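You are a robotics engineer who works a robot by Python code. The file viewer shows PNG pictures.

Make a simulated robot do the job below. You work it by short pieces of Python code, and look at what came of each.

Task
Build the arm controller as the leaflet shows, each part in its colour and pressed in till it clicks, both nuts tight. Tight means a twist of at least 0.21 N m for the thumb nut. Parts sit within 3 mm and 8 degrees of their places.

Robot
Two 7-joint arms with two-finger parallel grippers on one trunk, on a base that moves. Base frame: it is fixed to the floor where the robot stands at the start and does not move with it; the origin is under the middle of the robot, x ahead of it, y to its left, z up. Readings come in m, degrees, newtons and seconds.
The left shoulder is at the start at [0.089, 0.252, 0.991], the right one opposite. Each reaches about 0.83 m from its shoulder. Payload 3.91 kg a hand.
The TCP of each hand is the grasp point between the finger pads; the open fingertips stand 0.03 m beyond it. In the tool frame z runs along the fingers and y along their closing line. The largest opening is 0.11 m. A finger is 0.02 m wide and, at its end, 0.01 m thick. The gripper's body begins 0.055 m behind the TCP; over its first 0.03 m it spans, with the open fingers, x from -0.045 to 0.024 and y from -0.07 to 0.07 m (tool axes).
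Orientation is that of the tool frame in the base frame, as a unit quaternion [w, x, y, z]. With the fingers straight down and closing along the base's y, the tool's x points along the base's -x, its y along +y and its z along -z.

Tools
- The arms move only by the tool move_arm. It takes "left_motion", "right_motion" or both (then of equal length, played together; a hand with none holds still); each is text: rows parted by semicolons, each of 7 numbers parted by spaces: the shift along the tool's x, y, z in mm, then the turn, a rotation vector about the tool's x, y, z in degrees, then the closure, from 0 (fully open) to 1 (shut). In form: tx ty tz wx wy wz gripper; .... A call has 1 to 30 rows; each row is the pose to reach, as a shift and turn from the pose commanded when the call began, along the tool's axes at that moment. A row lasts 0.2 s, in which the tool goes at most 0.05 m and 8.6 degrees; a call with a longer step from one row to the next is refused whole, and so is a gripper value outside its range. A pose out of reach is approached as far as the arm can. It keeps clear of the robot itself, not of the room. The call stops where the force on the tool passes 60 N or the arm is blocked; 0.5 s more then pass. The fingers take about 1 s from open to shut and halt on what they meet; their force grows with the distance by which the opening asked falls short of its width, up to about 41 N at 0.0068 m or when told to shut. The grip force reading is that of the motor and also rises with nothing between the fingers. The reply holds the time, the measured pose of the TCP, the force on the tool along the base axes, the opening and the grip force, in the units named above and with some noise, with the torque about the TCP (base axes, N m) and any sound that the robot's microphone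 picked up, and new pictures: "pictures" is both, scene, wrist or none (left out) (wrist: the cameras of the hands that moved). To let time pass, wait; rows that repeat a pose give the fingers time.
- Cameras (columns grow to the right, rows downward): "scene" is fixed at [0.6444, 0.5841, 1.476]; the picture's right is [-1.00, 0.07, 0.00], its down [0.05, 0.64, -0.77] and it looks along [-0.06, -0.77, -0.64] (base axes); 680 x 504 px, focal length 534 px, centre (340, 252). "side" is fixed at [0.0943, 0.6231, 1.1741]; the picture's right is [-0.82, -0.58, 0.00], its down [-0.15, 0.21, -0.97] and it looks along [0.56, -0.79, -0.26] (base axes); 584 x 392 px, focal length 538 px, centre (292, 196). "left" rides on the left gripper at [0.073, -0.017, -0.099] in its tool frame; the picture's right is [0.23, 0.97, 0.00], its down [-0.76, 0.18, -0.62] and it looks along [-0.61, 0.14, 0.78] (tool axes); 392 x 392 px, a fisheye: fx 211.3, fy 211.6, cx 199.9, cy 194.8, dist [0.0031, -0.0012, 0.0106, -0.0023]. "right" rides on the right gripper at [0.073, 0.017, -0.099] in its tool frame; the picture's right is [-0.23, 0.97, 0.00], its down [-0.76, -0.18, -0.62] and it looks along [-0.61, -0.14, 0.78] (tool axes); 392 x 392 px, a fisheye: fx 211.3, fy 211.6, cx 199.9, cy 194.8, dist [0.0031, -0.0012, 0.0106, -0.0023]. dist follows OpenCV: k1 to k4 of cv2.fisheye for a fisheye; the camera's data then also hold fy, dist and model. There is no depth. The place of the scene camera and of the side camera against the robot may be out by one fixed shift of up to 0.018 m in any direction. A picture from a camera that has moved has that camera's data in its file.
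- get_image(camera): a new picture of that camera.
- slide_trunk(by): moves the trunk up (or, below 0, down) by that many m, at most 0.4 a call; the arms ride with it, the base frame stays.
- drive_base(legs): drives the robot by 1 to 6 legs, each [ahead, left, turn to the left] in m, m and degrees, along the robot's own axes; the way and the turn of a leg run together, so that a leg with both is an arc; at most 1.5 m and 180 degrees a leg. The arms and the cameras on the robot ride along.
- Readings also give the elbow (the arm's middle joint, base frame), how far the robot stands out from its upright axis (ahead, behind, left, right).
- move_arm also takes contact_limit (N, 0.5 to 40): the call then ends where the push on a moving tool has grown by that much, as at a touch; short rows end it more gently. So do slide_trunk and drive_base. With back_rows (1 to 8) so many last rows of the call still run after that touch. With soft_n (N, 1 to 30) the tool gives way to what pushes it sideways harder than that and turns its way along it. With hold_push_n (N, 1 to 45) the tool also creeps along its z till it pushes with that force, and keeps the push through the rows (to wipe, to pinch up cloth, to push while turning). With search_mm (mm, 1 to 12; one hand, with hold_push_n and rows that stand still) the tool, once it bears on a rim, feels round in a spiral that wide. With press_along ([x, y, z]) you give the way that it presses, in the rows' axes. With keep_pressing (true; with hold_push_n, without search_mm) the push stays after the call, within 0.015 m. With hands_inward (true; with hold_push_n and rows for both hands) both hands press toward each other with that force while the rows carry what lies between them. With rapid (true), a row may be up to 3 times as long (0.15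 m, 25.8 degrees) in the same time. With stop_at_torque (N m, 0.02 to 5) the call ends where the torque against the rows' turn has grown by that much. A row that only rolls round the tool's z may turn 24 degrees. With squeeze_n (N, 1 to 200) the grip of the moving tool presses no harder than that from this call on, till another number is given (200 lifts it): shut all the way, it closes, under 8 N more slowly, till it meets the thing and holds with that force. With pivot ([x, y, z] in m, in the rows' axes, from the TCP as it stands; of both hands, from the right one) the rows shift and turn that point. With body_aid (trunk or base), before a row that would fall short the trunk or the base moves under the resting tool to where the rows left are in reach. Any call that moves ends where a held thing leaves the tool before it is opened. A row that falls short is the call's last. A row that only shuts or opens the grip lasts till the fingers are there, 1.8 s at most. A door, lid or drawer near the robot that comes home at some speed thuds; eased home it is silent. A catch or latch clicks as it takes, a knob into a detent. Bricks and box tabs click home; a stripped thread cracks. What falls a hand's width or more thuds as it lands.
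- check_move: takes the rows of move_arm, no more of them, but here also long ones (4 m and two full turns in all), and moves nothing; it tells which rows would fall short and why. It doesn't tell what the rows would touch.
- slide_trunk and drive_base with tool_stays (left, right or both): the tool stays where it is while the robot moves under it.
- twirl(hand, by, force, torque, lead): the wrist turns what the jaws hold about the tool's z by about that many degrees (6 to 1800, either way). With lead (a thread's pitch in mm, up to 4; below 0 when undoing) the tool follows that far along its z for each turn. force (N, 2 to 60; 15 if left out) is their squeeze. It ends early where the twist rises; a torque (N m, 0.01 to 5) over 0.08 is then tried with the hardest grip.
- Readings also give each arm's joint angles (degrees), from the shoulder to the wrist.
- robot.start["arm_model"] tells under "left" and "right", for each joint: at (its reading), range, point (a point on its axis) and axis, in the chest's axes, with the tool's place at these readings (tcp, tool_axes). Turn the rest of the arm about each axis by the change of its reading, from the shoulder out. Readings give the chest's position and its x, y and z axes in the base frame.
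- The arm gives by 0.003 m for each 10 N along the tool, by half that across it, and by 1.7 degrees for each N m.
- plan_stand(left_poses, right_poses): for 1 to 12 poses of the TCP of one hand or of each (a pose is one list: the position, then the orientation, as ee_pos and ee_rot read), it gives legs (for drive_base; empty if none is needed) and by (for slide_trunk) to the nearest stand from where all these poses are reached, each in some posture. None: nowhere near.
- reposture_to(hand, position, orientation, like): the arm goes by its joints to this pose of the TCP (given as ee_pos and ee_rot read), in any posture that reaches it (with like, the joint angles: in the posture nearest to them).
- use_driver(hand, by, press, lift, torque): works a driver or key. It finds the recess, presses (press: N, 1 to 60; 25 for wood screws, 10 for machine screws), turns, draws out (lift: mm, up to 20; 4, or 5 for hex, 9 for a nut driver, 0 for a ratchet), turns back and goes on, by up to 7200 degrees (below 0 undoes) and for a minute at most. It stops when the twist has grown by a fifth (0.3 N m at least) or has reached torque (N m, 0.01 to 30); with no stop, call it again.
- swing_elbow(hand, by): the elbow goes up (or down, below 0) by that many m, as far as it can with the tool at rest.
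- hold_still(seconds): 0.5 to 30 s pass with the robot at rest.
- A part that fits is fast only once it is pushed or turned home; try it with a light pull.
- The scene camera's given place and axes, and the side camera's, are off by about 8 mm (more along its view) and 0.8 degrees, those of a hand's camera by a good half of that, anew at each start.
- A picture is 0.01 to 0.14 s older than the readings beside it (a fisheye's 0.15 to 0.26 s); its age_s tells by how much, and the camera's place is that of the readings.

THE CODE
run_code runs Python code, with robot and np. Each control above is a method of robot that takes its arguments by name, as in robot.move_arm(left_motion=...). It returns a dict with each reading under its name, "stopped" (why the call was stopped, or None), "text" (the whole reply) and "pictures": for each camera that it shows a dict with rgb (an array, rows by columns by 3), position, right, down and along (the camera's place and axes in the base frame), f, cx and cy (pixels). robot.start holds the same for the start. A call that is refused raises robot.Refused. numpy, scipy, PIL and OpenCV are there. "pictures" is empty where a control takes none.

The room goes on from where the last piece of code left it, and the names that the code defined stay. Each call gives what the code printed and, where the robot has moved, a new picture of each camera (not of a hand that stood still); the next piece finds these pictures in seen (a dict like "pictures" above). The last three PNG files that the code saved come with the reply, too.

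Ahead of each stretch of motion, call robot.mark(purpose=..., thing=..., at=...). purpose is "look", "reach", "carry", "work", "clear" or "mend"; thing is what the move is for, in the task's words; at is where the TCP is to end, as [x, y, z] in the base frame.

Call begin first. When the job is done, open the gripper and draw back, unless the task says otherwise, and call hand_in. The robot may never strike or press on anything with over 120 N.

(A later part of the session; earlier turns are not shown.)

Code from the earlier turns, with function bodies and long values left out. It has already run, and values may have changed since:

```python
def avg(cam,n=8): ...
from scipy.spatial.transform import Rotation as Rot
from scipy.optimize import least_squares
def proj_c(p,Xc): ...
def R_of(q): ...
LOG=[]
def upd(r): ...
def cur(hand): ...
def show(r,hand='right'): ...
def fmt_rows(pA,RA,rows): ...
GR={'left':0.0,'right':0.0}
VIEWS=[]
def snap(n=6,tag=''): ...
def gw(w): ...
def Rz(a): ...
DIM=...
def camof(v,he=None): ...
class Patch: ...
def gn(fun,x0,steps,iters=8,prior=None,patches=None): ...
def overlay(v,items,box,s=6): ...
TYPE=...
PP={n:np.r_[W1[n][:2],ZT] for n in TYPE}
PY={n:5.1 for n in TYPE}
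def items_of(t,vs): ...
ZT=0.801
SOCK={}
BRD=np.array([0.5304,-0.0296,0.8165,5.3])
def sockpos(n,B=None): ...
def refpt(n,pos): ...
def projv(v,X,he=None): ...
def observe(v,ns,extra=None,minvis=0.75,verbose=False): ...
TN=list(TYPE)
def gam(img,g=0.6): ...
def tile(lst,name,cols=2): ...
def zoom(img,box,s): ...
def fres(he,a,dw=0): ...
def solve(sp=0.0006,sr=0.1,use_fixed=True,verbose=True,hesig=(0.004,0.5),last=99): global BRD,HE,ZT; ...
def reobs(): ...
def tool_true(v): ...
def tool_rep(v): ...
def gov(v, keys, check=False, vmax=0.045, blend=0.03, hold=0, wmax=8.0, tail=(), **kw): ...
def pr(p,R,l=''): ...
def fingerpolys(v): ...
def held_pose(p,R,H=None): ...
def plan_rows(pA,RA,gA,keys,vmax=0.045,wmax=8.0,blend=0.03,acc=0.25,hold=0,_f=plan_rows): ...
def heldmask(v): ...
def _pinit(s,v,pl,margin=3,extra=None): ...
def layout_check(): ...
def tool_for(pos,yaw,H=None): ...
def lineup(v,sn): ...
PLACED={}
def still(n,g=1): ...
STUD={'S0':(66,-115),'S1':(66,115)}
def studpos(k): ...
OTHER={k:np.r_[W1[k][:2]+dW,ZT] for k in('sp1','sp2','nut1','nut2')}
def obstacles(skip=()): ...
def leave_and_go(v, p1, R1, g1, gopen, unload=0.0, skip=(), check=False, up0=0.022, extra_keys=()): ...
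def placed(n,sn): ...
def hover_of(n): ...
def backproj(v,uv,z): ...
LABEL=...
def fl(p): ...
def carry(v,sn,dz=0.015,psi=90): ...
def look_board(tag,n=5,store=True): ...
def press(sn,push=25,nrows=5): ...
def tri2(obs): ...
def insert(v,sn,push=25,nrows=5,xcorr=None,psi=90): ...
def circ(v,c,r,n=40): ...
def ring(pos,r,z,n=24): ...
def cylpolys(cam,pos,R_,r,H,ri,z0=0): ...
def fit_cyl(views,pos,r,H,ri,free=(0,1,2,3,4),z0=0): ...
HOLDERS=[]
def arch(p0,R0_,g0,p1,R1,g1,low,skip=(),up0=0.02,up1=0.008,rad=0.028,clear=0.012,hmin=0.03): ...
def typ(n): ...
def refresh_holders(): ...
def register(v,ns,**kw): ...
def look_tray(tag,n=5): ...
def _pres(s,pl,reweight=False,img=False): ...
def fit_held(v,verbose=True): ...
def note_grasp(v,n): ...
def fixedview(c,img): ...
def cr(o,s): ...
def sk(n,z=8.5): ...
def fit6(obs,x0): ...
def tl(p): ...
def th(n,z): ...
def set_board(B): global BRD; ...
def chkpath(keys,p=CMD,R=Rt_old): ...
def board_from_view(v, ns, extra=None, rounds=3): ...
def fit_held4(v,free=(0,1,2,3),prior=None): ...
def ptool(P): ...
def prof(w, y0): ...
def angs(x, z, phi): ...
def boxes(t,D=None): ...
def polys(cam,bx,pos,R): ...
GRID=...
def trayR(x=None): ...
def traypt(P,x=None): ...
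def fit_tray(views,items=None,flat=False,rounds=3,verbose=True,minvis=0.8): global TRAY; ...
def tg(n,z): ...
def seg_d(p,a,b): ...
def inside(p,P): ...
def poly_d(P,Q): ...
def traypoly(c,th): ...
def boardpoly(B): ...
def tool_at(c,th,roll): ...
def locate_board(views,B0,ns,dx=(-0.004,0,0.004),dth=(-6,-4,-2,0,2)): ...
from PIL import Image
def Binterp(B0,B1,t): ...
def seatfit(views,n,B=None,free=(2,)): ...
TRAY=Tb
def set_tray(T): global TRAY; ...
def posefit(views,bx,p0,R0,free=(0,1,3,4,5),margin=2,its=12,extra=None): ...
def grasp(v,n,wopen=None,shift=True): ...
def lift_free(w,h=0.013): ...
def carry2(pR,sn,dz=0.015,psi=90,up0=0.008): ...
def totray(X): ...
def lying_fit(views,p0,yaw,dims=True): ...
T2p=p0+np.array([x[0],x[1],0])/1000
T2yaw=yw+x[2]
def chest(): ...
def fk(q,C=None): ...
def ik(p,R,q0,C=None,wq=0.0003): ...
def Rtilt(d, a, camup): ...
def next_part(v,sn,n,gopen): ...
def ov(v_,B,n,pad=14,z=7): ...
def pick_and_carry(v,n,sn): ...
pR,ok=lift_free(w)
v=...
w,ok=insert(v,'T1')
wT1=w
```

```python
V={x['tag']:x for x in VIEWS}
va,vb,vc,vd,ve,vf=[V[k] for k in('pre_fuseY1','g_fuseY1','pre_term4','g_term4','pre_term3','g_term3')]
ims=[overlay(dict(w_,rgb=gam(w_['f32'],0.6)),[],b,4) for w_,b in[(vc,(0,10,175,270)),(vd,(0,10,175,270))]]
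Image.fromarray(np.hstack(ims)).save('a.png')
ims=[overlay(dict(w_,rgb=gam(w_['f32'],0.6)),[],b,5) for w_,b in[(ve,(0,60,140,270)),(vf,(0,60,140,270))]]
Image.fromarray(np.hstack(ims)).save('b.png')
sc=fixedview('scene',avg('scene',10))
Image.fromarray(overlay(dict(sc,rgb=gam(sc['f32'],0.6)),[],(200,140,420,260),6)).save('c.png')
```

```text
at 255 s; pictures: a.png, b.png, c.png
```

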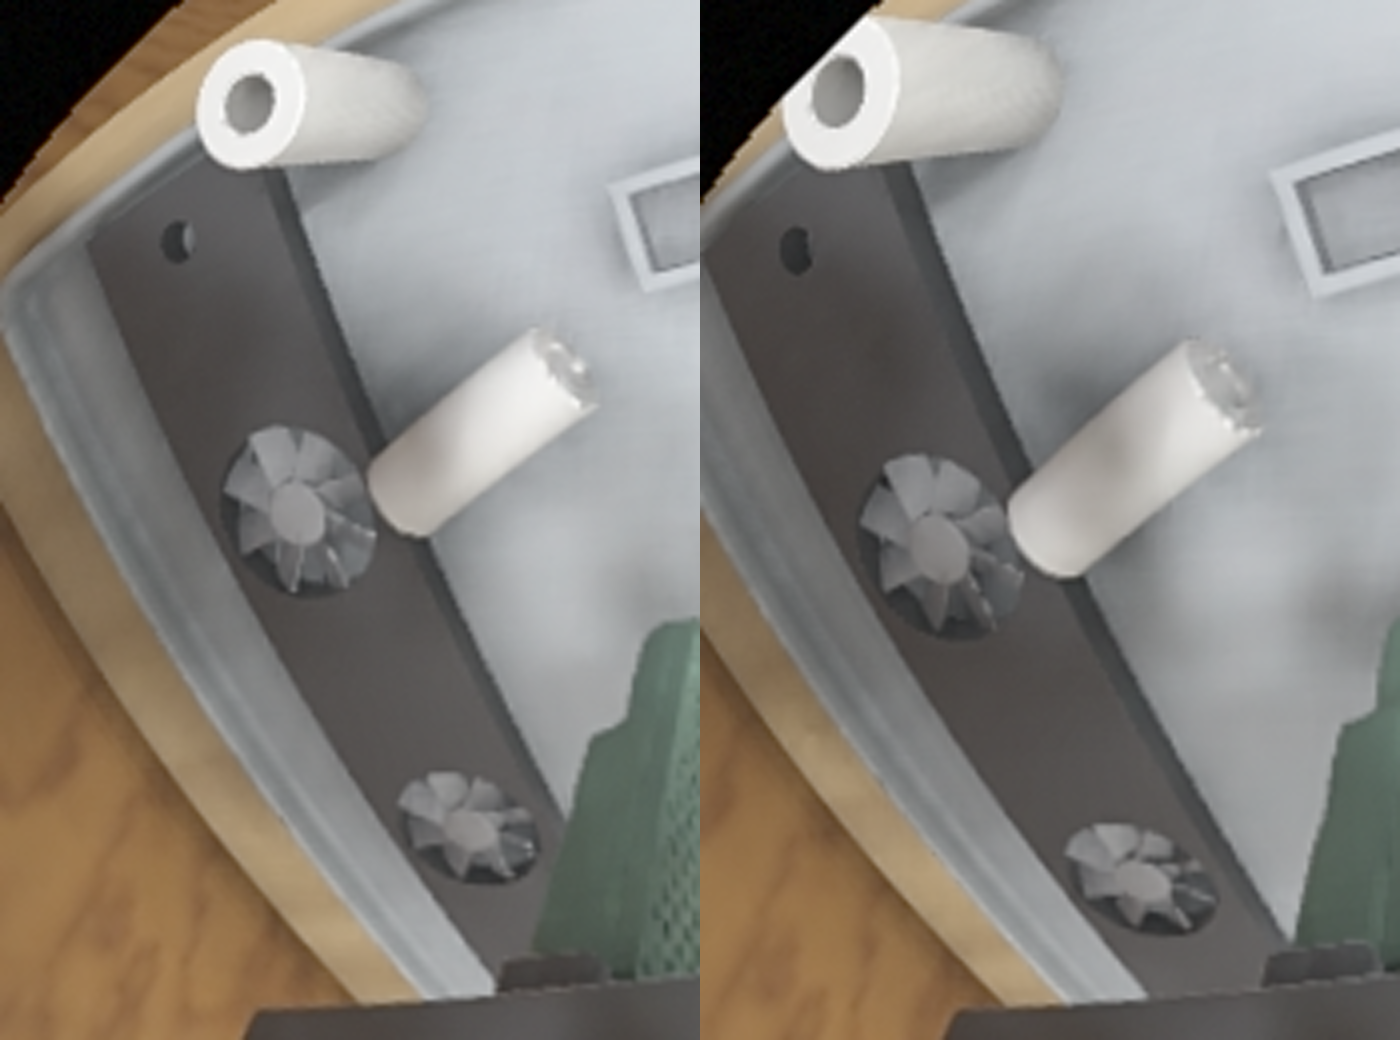

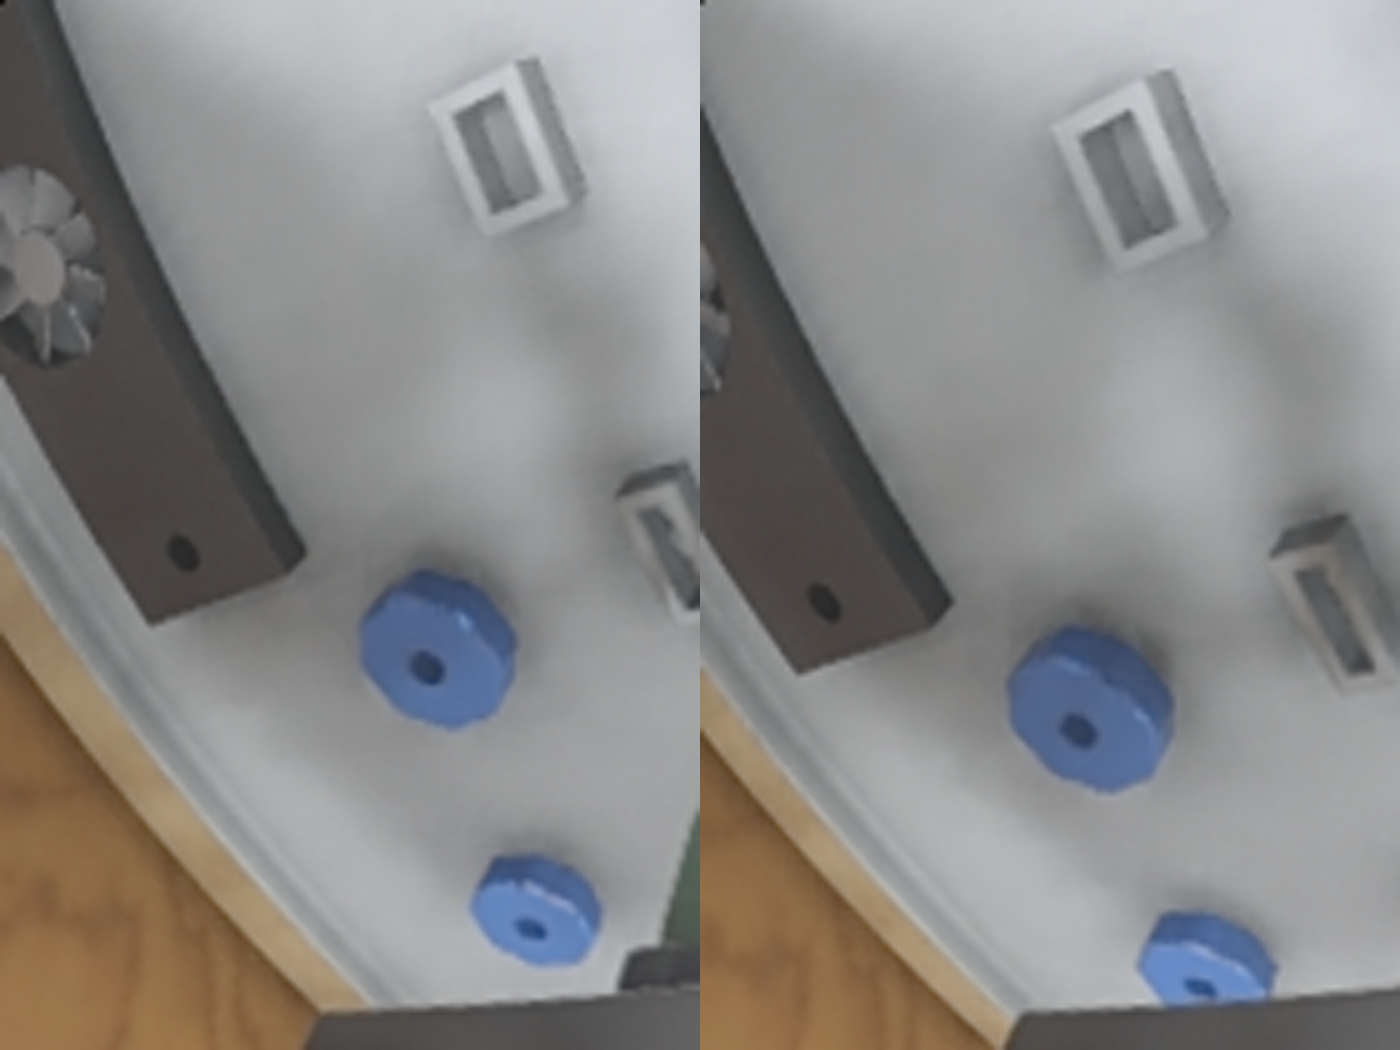

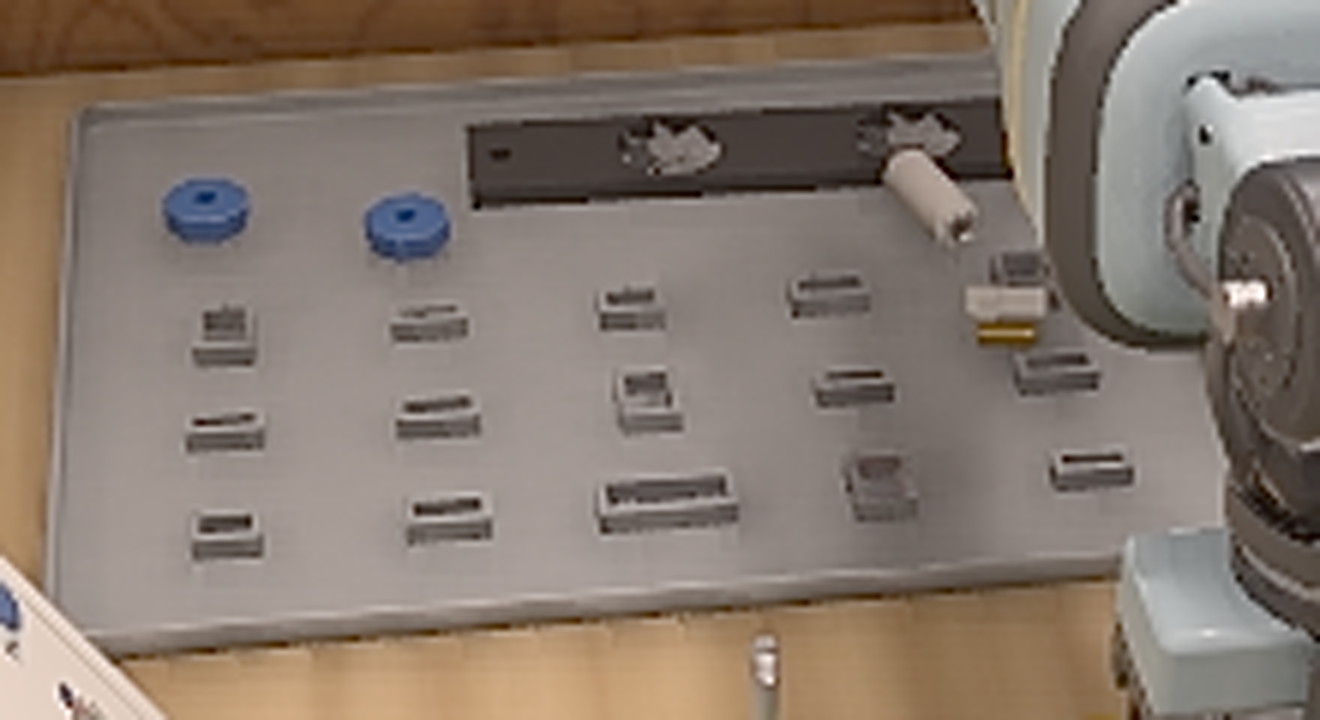

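```python
def disc(cam,c,R_,r,n=20):
    intr,t,Rc=cam; a=np.linspace(0,2*np.pi,n,endpoint=False)
    return proj_c(intr,((np.c_[r*np.cos(a),r*np.sin(a),np.zeros(n)]@R_.T/1000+c)-t)@Rc)
def quad(cam,Q,m=10):
    intr,t,Rc=cam; s=np.linspace(0,1,m,endpoint=False)[:,None]
    return proj_c(intr,(np.vstack([Q[i]+(Q[(i+1)%4]-Q[i])*s for i in range(4)])-t)@Rc)
def barpolys(cam,c,R_,L,W,H,hs,hr,fs,fr):
    # c: middle of the bar's underside; x along the bar
    t=cam[1]; X=lambda x,y,z:c+R_@np.array([x,y,z])/1000; out=[]; l,w=L/2,W/2
    for k,Q,nr in[('y+',[X(-l,w,0),X(l,w,0),X(l,w,H),X(-l,w,H)],(0,1,0)),('y-',[X(-l,-w,0),X(l,-w,0),X(l,-w,H),X(-l,-w,H)],(0,-1,0)),('x+',[X(l,-w,0),X(l,w,0),X(l,w,H),X(l,-w,H)],(1,0,0)),('x-',[X(-l,-w,0),X(-l,w,0),X(-l,w,H),X(-l,-w,H)],(-1,0,0))]:
        if np.dot(t-Q[0],R_@np.array(nr))>0: out.append(((k,),quad(cam,np.array(Q))))
    out.append((('top',),quad(cam,np.array([X(-l,-w,H),X(l,-w,H),X(l,w,H),X(-l,w,H)]))))
    for s in(-1,1):
        out.append((('hole',s),disc(cam,X(s*hs/2,0,H),R_,hr))); out.append((('fan',s),disc(cam,X(s*fs/2,0,H),R_,fr)))
    return out
def tri(obs):
    def f(X): return np.concatenate([projv(w_,X)[0]-uv for w_,uv in obs])
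    s=least_squares(f,backproj(obs[0][0],obs[0][1],ZT+0.01),x_scale=0.001); return s.x,np.abs(s.fun).max()
A=lambda x,y,k=0:np.array([(x-700*k)/4,y/4+10]); B_=lambda x,y,k=0:np.array([(x-700*k)/5,y/5+60]); S_=lambda x,y:np.array([x/6+200,y/6+140]); Za=lambda x,y:np.array([x/7,y/7+30])
feat={'hole_near':[(vc,A(177,243)),(vd,A(796,251,1)),(va,Za(78,455))],
 'hole_far':[(ve,B_(184,552)),(vf,B_(824,603,1)),(sc,S_(500,154))],
 'hub_near':[(vc,A(298,514)),(vd,A(940,548,1)),(va,Za(278,868)),(sc,S_(910,133))],
 'hub_far':[(vc,A(474,831)),(vd,A(1146,884,1)),(ve,B_(39,268)),(sc,S_(670,147))],
 'far_out':[(ve,B_(152,624)),(vf,B_(802,674,1)),(sc,S_(468,127))],
 'far_in':[(ve,B_(286,574)),(vf,B_(930,627,1)),(sc,S_(472,196))],
 'far_in_bot':[(ve,B_(305,552)),(vf,B_(953,604,1)),(sc,S_(473,210))],
 'nut1':[(ve,B_(427,668)),(vf,B_(1078,731,1)),(sc,S_(406,215))],
 'nut2':[(ve,B_(531,928)),(vf,B_(1200,988,1)),(sc,S_(206,198))],
 'sp_top':[(vc,A(249,104)),(vd,A(839,92,1)),(va,Za(80,307))]}
FT={}
for k,o in feat.items():
    X,e=tri(o); FT[k]=X; print(k,totray(X).round(1),X.round(4),'res %.2f'%e)
```

```text
hole_near [ -38.9 -223.4    8.1] [ 0.464  -0.55    0.8104] res 0.20
hole_far [ 191.3 -226.3    9.7] [ 0.6937 -0.5338  0.812 ] res 0.17
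hub_near [  28.  -221.2   10.3] [ 0.5306 -0.5423  0.8126] res 1.26
hub_far [ 124.7 -224.3    8.5] [ 0.6271 -0.5374  0.8109] res 0.39
far_out [ 203.4 -249.3    9.9] [ 0.7076 -0.5557  0.8122] res 0.45
far_in [ 205.2 -205.5    6.4] [ 0.7058 -0.512   0.8087] res 0.72
far_in_bot [ 204.8 -203.5    0.1] [ 0.7053 -0.51    0.8024] res 0.31
nut1 [ 230.4 -177.2   15.1] [ 0.7286 -0.4817  0.8175] res 0.06
nut2 [ 305.8 -198.2   15.3] [ 0.8055 -0.4964  0.8177] res 0.04
sp_top [ -43.2 -172.8   45.5] [ 0.4556 -0.4999  0.8478] res 0.10
at 255 s; pictures: none, as the robot has not moved
```

```python
def modelfit(views,mk,x0,steps,margin=3,rounds=2,minvis=0.15,its=12,extra=None):
    x=np.array(x0,float)
    for rd in range(rounds):
        Ps=[(w_,Patch(w_,mk(w_,x),margin=margin,extra=None if extra is None else extra(w_))) for w_ in views]; Ps=[(w_,P) for w_,P in Ps if P.ok and P.vis>minvis]
        x,e=gn(lambda x,rw:np.concatenate([P.res(mk(w_,x),rw) for w_,P in Ps]),x,steps,its)
    print('fit',x.round(2),'rms %.1f'%e,[w_['tag'] for w_,_ in Ps]); return x
# lying spacer: base end = the end with the visible hole
def spm(w_,x):
    R_=trayR()@Rot.from_euler('ZY',[x[3],90-x[4]],degrees=True).as_matrix()
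    return cylpolys(camof(w_),traypt(x[:3])-R_[:,2]*x[6]/2000,R_,x[5],x[6],4.5)
e1,_=tri([(vc,A(567,368)),(vd,A(1225,385,1)),(va,Za(592,637)),(sc,S_(960,226))]); print(totray(e1))
e1t=totray(e1); e0t=totray(backproj(vc,A(402,497),ZT+0.0105)); print(e0t)
d=e1t-e0t; xs=modelfit([va,vb,vc,vd,sc],spm,[*((e1t+e0t)/2),np.degrees(np.arctan2(d[1],d[0])),0,10,45],[0.3]*3+[0.5,0.5,0.2,0.3],rounds=3)
SPL=xs
Image.fromarray(np.hstack([overlay(dict(w_,rgb=gam(w_['f32'],0.9)),[spm(w_,xs)],b,6) for w_,b in[(va,(35,100,110,175)),(vc,(85,80,160,155)),(vd,(70,85,145,160))]])).save('a.png')
sp1,dm=fit_cyl([va,vc,vd],np.r_[FT['sp_top'][:2],ZT],10,45,4.5); print(totray(sp1)); OTHER['sp1']=sp1
for k in('nut1','nut2'):
    OTHER[k],dm=fit_cyl([ve,vf,V['pre_term1'],V['g_term1'],sc],np.r_[FT[k][:2],ZT],17,14,3.5); print(k,totray(OTHER[k]),OTHER[k])
def barm(w_,x): return barpolys(camof(w_),traypt((x[0],x[1],0)),Rz(TRAY[3]+x[2]),x[3],x[4],x[5],230,x[6],97,20)
xb=modelfit([va,vb,vc,vd,ve,vf],barm,[76,-225,-0.7,256,44,8.5,4],[0.3,0.3,0.1,0.4,0.3,0.3,0.2])
BARX=xb
Image.fromarray(np.hstack([overlay(dict(w_,rgb=gam(w_['f32'],0.6)),[barm(w_,xb)],b,4) for w_,b in[(vc,(0,10,175,270)),(ve,(0,10,175,270))]])).save('b.png')
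x,e,mk=lying_fit([va,vb,vc,vd],T2p,T2yaw); print(x.round(2),e)
Image.fromarray(np.hstack([overlay(dict(w_,rgb=gam(w_['f32'],1.3)),[mk(w_,x)],b,7) for w_,b in[(vc,(170,30,270,120)),(vd,(170,30,270,120))]])).save('c.png')
```

```text
[  19.1614 -151.0504   11.5009]
[  33.0025 -194.7238   10.5   ]
fit [  25.93 -172.81    9.46  107.9     0.59    9.59   46.87] rms 9.4 ['pre_fuseY1', 'g_fuseY1', 'pre_term4', 'g_term4', 'scene_now']
['pre_fuseY1', 'pre_term4', 'g_term4'] [-0.63 -1.55 10.1  43.34  4.63] rms 8.3
[ -43.9184 -174.272     0.    ]
['pre_term3', 'g_term3', 'pre_term1', 'g_term1', 'scene_now'] [ 2.   -3.36 15.95 11.56  4.28] rms 5.7
nut1 [ 232.1337 -180.6861    0.    ] [ 0.7306 -0.485   0.8023]
['pre_term3', 'pre_term1', 'scene_now'] [ 3.63 -3.98 15.76 11.62  4.07] rms 6.0
nut2 [ 309.1144 -202.4483    0.    ] [ 0.8091 -0.5003  0.8023]
fit [  76.07 -226.85   -1.2   258.48   53.62    5.63    4.68] rms 7.4 ['pre_fuseY1', 'g_fuseY1', 'pre_term4', 'g_term4', 'pre_term3']
[ 0.05 -0.44  0.18  0.06 -0.54  1.02 -0.99  1.98] 7.242792568702867
at 255 s; pictures: a.png, b.png, c.png
```

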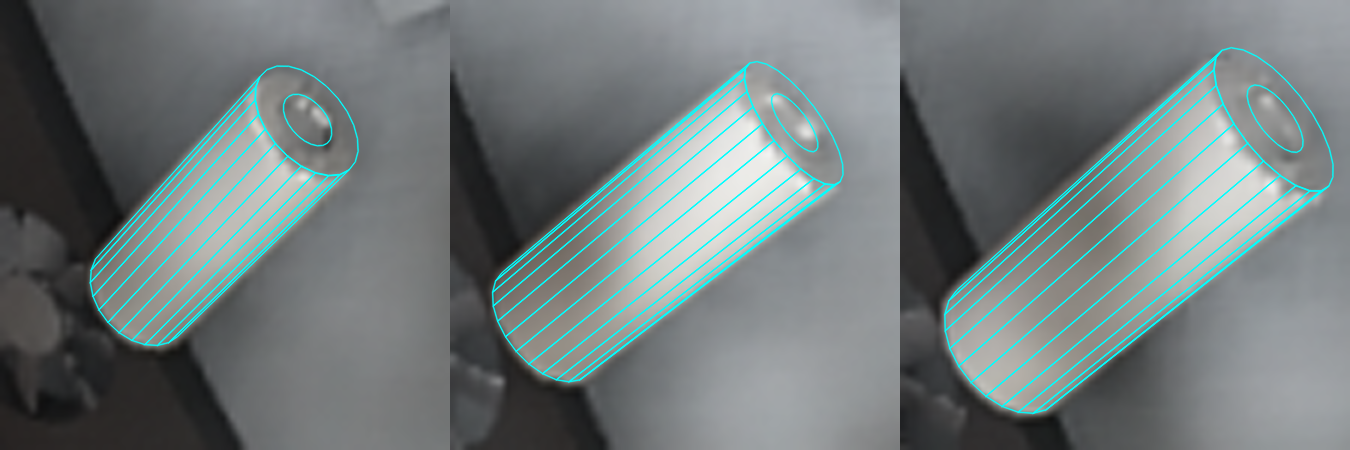

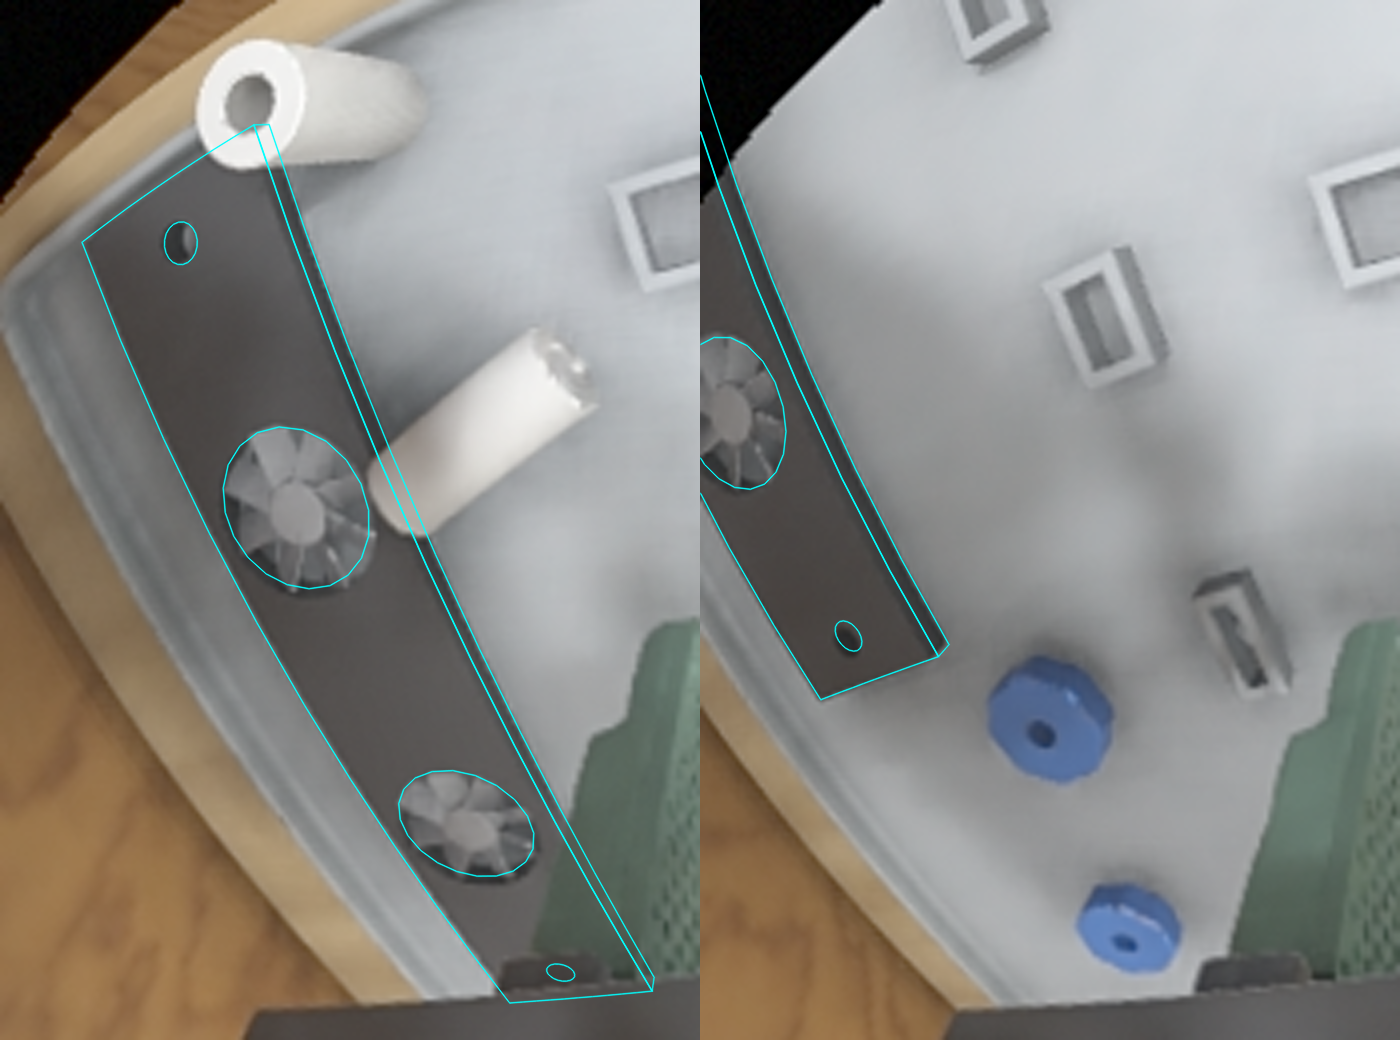

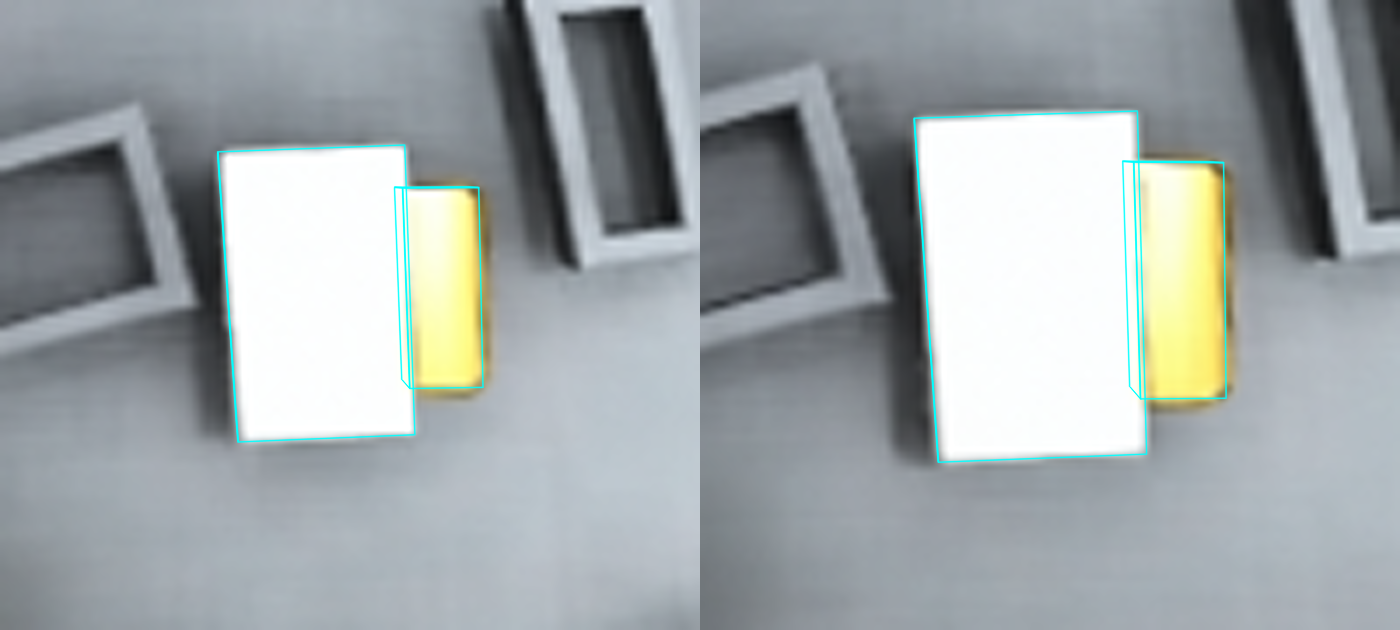

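```python
T2p=T2p+np.array([x[0],x[1],0])/1000; T2yaw+=x[2]; print(totray(T2p),T2yaw)
def handboxes(side,w):
    s=-1 if side=='left' else 1
    Rc=np.array([[-0.23*s,0.97,0],[-0.76,-0.18*s,-0.62],[-0.61,-0.14*s,0.78]]).T; U,_,Vt=np.linalg.svd(Rc); Rc=U@Vt
    cp=np.array([0.073,0.017*s,-0.099]); I=np.eye(3); Z=np.zeros(3); h=w/2
    return {'cam':(cp,Rc,(-0.023,0.023),(-0.023,0.023),(-0.027,0.002)),
      'body':(Z,I,(-0.045,0.024),(-0.07,0.07),(-0.085,-0.055)),
      'body2':(Z,I,(-0.045,0.035),(-0.06,0.06),(-0.125,-0.085)),
      'wrist':(Z,I,(-0.045,0.045),(-0.045,0.045),(-0.23,-0.125)),
      'f1':(Z,I,(-0.01,0.01),(h,h+0.010),(0.01,0.0315)),'f2':(Z,I,(-0.01,0.01),(-h-0.010,-h),(0.01,0.0315)),
      'g1':(Z,I,(-0.01,0.01),(h,h+0.018),(-0.055,0.01)),'g2':(Z,I,(-0.01,0.01),(-h-0.018,-h),(-0.055,0.01))}
def boxedges(b,n=2):
    c,R_,*rg=b; out=[]
    for ax in range(3):
        o=[i for i in range(3) if i!=ax]
        for u in rg[o[0]]:
            for v_ in rg[o[1]]:
                P=np.zeros((n,3)); P[:,ax]=np.linspace(*rg[ax],n); P[:,o[0]]=u; P[:,o[1]]=v_; out.append(P@R_.T+c)
    return out
def drawhand(view,side,p,R,w,box,z,keys=None):
    pl=[(k,projv(view,e@R.T+p)) for k,b in handboxes(side,w).items() if keys is None or k in keys for e in boxedges(b)]
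    return overlay(dict(view,rgb=gam(view['f32'],0.6)),[pl],box,z)
pl_,Rl_=cur('left')
Image.fromarray(drawhand(sc,'left',pl_,Rl_,0.11,(420,340,640,504),6,('cam','body','f1','f2','g1','g2'))).save('a.png')
p,R=tool_true(wT1)
Image.fromarray(drawhand(sc,'right',p,R,0.0125,(360,150,490,320),7)).save('b.png')
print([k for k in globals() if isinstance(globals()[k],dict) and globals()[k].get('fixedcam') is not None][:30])
```

```text
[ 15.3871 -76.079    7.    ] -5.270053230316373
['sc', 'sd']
at 255 s; pictures: a.png, b.png
```

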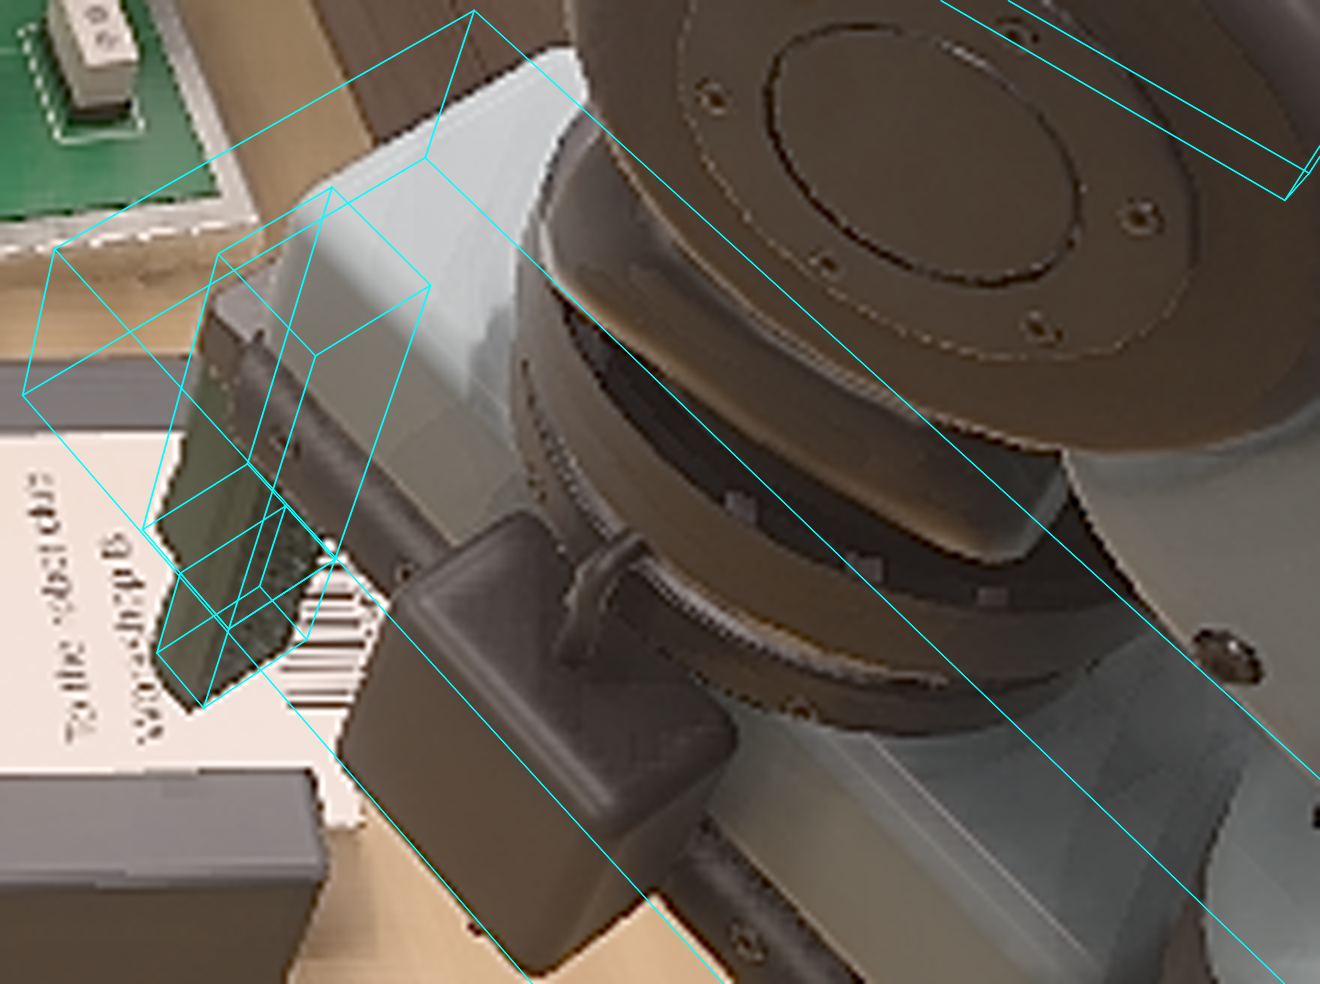

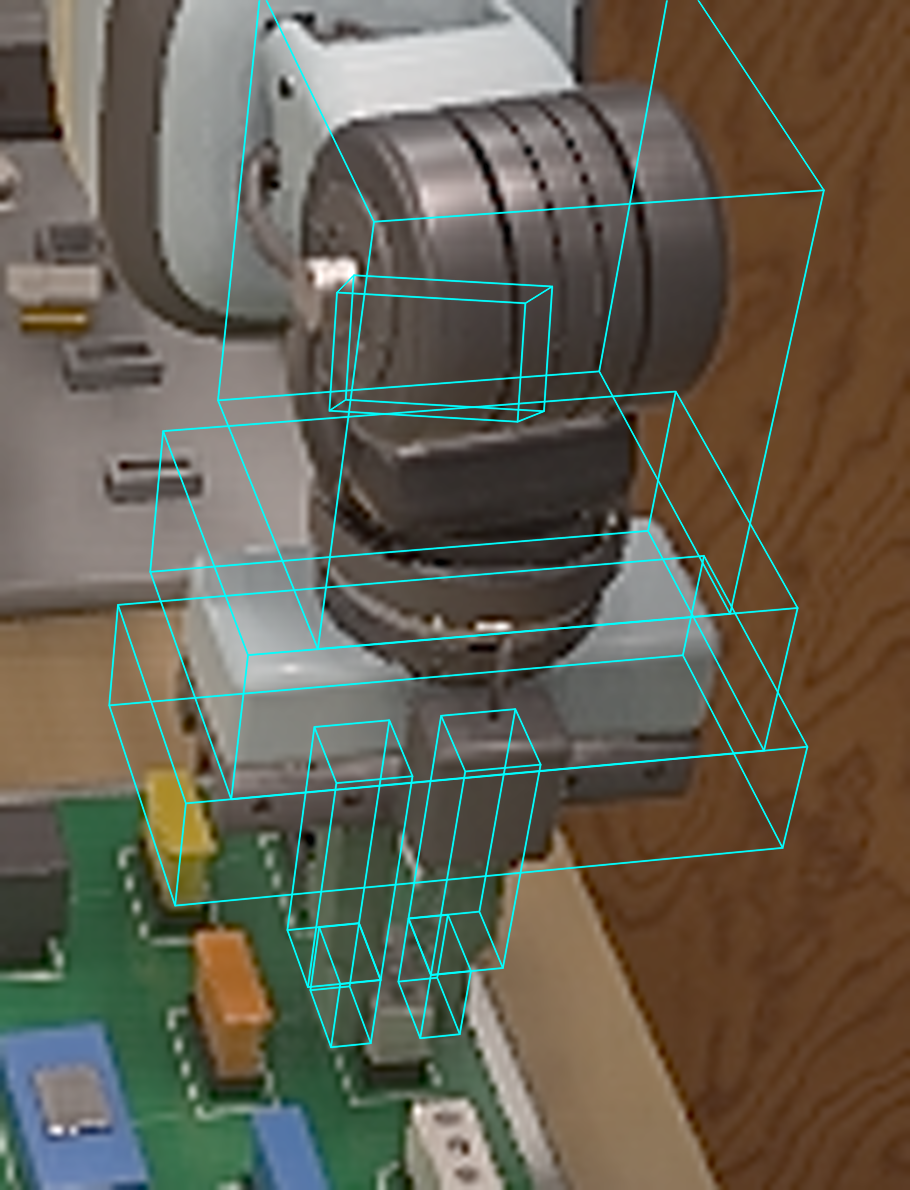

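```python
def handpts(w):
    Rc=np.array([[-0.23,0.97,0],[-0.76,-0.18,-0.62],[-0.61,-0.14,0.78]]).T; U,_,Vt=np.linalg.svd(Rc); Rc=U@Vt
    cp=np.array([0.073,0.017,-0.099]); I=np.eye(3); Z=np.zeros(3); h=w/2; out={}
    B={'cam':(cp,Rc,(-0.017,0.017),(-0.017,0.017),(-0.03,0.003)),'bracket':(Z,I,(0.024,0.075),(-0.005,0.035),(-0.14,-0.105)),
      'body':(Z,I,(-0.025,0.025),(-0.062,0.062),(-0.1,-0.055)),'nub':(Z,I,(-0.046,-0.024),(-0.02,0.02),(-0.1,-0.055)),
      'wrist':(Z,I,(-0.045,0.045),(-0.045,0.045),(-0.235,-0.1)),
      'tip+':(Z,I,(-0.01,0.01),(h,h+0.0105),(0.01,0.0315)),'tip-':(Z,I,(-0.01,0.01),(-h-0.0105,-h),(0.01,0.0315)),
      'fin+':(Z,I,(-0.01,0.01),(h,h+0.018),(-0.055,0.012)),'fin-':(Z,I,(-0.01,0.01),(-h-0.018,-h),(-0.055,0.012))}
    for k,(c,R_,*rg) in B.items():
        st=0.0025 if k[:3] in('tip','fin') else 0.006
        g=[np.linspace(a,b,int(np.ceil((b-a)/st))+1) for a,b in rg]; G=np.stack(np.meshgrid(*g,indexing='ij'),-1); m=np.ones(G.shape[:3],bool); m[1:-1,1:-1,1:-1]=False
        out[k]=G[m]@R_.T+c
    return out
LOOSE={}
def world():
    O={}; mm=lambda *a:np.array(a,float)/1000
    O['table']=('b',np.array([0.9,0,0.78]),Rz(5.05),np.array([0.5245,1.0,0.02]))
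    O['tray']=('b',traypt((150,-115,-1)),trayR(),mm(211,173,1))
    for k,c,h in[('rim1',(-58,-115),(3,173)),('rim2',(359,-115),(3,173)),('rim3',(150,55),(211,3)),('rim4',(150,-286),(211,3))]: O[k]=('b',traypt((*c,5)),trayR(),mm(*h,5))
    for n in TN: d=DIM['H_'+TYPE[n]]; O['H_'+n]=('b',traypt((*GRID[n],4.55)),trayR(),mm(d['ox']/2,d['oy']/2,4.55))
    O['board']=('b',BRD[:3]-[0,0,0.009],Rz(BRD[3]),mm(108,138,9))
    sz={'drv':(14.8,11,31),'ctrl':(12.6,25.5,23.7),'relay':(12.5,12.5,35.2),'fuse':(5.4,15,30.5),'term':(7,15,27.8)}
    for n in SOCK:
        a=sz[PLACED[n]] if n in PLACED else(7.8,15.3,8.5); O[n]=('b',PP[n]+[0,0,a[2]/2000],Rz(BRD[3]),mm(a[0],a[1],a[2]/2))
    for k in STUD: O[k]=('c',studpos(k)*[1,1,0]+[0,0,BRD[2]+0.031],np.eye(3),mm(3.2,31))
    O['box']=('b',np.array([0.51,0.223,0.835]),np.eye(3),mm(60,60,37))
    Rl=Rz(5)@Rot.from_euler('y',28.8,degrees=True).as_matrix()
    O['leaflet']=('b',np.array([0.725,-0.114,0.8])+Rl@[0.004,0.22,0.17],Rl,mm(4,220,170))
    O['wall']=('b',np.array([0.6,-0.676-0.05,1.0]),Rz(5),np.array([2,0.05,1]))
    O.update(LOOSE); return O
def sdf(o,X):
    L=(X-o[1])@o[2]
    q=np.abs(L)-o[3] if o[0]=='b' else np.c_[np.hypot(L[:,0],L[:,1]),np.abs(L[:,2])]-o[3]
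    return np.linalg.norm(np.maximum(q,0),axis=1)+np.minimum(q.max(1),0)
def clear(rows,held=None,skip=(),sub=2,top=6,show_=True):
    O={k:o for k,o in world().items() if k not in skip}; best={}
    R2=[rows[0]]
    for a,b in zip(rows,rows[1:]):
        rv=Rot.from_matrix(b[1]@a[1].T).as_rotvec()
        for s in np.arange(1,sub+1)/sub: R2.append((a[0]+(b[0]-a[0])*s,Rot.from_rotvec(rv*s).as_matrix()@a[1],a[2]+(b[2]-a[2])*s))
    for i,(p,R,g) in enumerate(R2):
        H=handpts(held[1] if held is not None and g>0.99 else 0.11*(1-g))
        if held is not None: H['held']=held[0]
        for hk,P in H.items():
            X=P@R.T+p; c=X.mean(0); rad=np.linalg.norm(X-c,axis=1).max()
            for k,o in O.items():
                if sdf(o,c[None])[0]>rad+0.03: continue
                d=sdf(o,X).min()
                if (hk,k) not in best or d<best[(hk,k)][0]: best[(hk,k)]=(d,i/sub)
    L=sorted(best.items(),key=lambda a:a[1][0])
    if show_: print('clear:',' | '.join('%s-%s %.1f@%g'%(*k,d*1000,i) for k,(d,i) in L[:top]))
    return L[0][1][0] if L else 1
mm=lambda *a:np.array(a,float)/1000
RspL=trayR()@Rot.from_euler('ZY',[SPL[3],90],degrees=True).as_matrix(); spL=traypt((SPL[0],SPL[1],10))
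LOOSE['sp1']=('c',OTHER['sp1']+[0,0,0.0225],np.eye(3),mm(10,22.5)); LOOSE['sp2']=('c',spL,RspL,mm(10,22.5))
LOOSE['bar']=('b',traypt((BARX[0],BARX[1],4)),Rz(TRAY[3]+BARX[2]),mm(129,27,4))
for k in('nut1','nut2'): LOOSE[k]=('c',OTHER[k]+[0,0,0.006],np.eye(3),mm(17,6))
RT2=Rz(T2yaw)@np.array([[1,0,0],[0,0,-1],[0,1,0]],float); dT=Rz(T2yaw)@[0,1,0]
LOOSE['term2']=('b',T2p+RT2@mm(0,0,18.35),RT2,mm(15,7,8.85))
Rpk=Rtilt(dT,45,False); C1=np.r_[(T2p-dT*(0.0272-0.0035))[:2],ZT+0.0025]; Ppk=C1-Rpk@[0.01,0,0.0315]
print(Ppk); placed('term1','T1')
clear([(Ppk+[0,0,0.025],Rpk,gw(0.044)),(Ppk,Rpk,gw(0.044)),(Ppk,Rpk,gw(0.031))],top=10)
# where that grip puts the hand at socket T0
Rrel=Rpk.T@RT2; orel=Rpk.T@(T2p-Ppk)
for yw in(90,-90):
    Rpl=Rz(BRD[3]+yw)@Rrel.T; Ppl=PP['T0']-Rpl@orel; print(yw,Rpl[:,2].round(2),Ppl)
    if Rpl[0,2]<0: YW2=yw; clear([(Ppl+[0,0,0.02],Rpl,gw(0.029)),(Ppl,Rpl,gw(0.029)),(Ppl,Rpl,gw(0.04))],top=10)
```

```text
[ 0.5024 -0.4375  0.8342]
clear: tip--term2 0.5@2 | tip+-term2 0.5@2 | tip+-H_pur2 2.2@2 | tip+-tray 2.5@1 | tip--tray 2.5@1 | tip+-table 4.8@1 | tip--table 4.8@1 | fin+-H_pur2 7.2@1.5 | body-sp1 8.3@1 | fin--term2 8.9@2
90 [ 0.7   0.06 -0.71] [ 0.4405 -0.1345  0.8575]
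-90 [-0.7  -0.06 -0.71] [ 0.49   -0.1302  0.8575]
clear: tip--T0 2.1@1 | tip+-T0 2.1@1 | fin+-F0 2.9@1 | fin--F0 2.9@1 | fin+-F1 7.6@2 | tip+-board 9.6@1 | tip--board 9.6@1 | tip+-F0 9.8@1 | tip--F0 9.8@1 | nub-M0 10.1@1
at 255 s; pictures: none, as the robot has not moved
```

```python
def bez(p0,R0_,g0,p1,R1,g1,zc,up0=0.02,up1=0.008,f0=0.03,f1=0.95,n=41,d0=(0,0,1),d1=(0,0,1),rv=None):
    s=np.linspace(0,1,n)[:,None]; A=p0+np.array(d0)*up0; B=p1+np.array(d1)*up1
    C=(1-s)**3*A+3*s*(1-s)**2*np.r_[A[:2],max(zc,A[2])]+3*s*s*(1-s)*np.r_[B[:2],max(zc,B[2])]+s**3*B
    rv=Rot.from_matrix(R1@R0_.T).as_rotvec() if rv is None else rv; L=np.r_[0,np.cumsum(np.linalg.norm(np.diff(C,axis=0),axis=1))]; f=np.clip((L/L[-1]-f0)/(f1-f0),0,1)
    return [(c,Rot.from_rotvec(rv*a).as_matrix()@R0_,g0+(g1-g0)*a) for c,a in zip(C,f)]+[(p1,R1,g1)]
def play(pc,Rc,rows,**kw):
    txt=fmt_rows(pc,Rc,rows); c=robot.check_move(right_motion=txt)['text']; print(len(rows),'rows:',c)
    if 'every' not in c: return None
    r=upd(robot.move_arm(right_motion=txt,pictures='none',**kw)); GR['right']=rows[-1][2]; LOG.append(r); show(r); return r
p,R=tool_true(wT1); go=gw(0.026); hov=Ppk+[0,0,0.025]
keys=bez(p,R,go,hov,Rpk,gw(0.044),0.91,up0=0.022,up1=0.008)
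rows=[(p+[0,0,0.0005],R,1)]+[(p+[0,0,0.0005],R,go)]*2+plan_rows(p,R,go,keys,blend=0,hold=2)
cl=clear(rows[4:],top=8)
if cl>0.004:
    robot.mark(purpose='reach',thing='white terminal (lying on its side)',at=fl(Ppk))
    r=play(p-[0,0,0.012],R,rows)
    v=snap(6,'pre_term2')
    Image.fromarray(overlay(dict(v,rgb=gam(v['f32'],0.8)),[polys(camof(v),boxes(typ(k)),PP[k],Rz(PY[k])) for k in HOLDERS],(0,0,392,280),3.5)).save('a.png')
```

```text
clear: tip+-T1 12.3@0 | tip--T1 12.7@0 | tip--F1 13.6@0 | tip--term2 15.2@11 | tip+-term2 15.2@11 | tip--F0 17.4@1 | tip+-H_pur2 21.2@11 | tip--H_term4 26.2@11
18 rows: every row is in reach
t 259.0 stop None p [ 0.4991 -0.4371  0.8608] yaw 84.57 tilt [ 3.67 40.36] F [0.5, 0.3, 0.3] M [0.01, 0.03, -0.02] w 0.0439 gf 0.1
   q [94.0, 99.7, -82.9, 103.1, 138.4, -67.0, -95.5] elb [0.1955, -0.5807, 1.0998] chest [0.1614, 0.0038, 1.0947]
   >> right joints allow a turn about the tool's z of: [270.0, -80.0]
   >> stops so far: 1
at 259 s; pictures: scene, right, side, a.png
```

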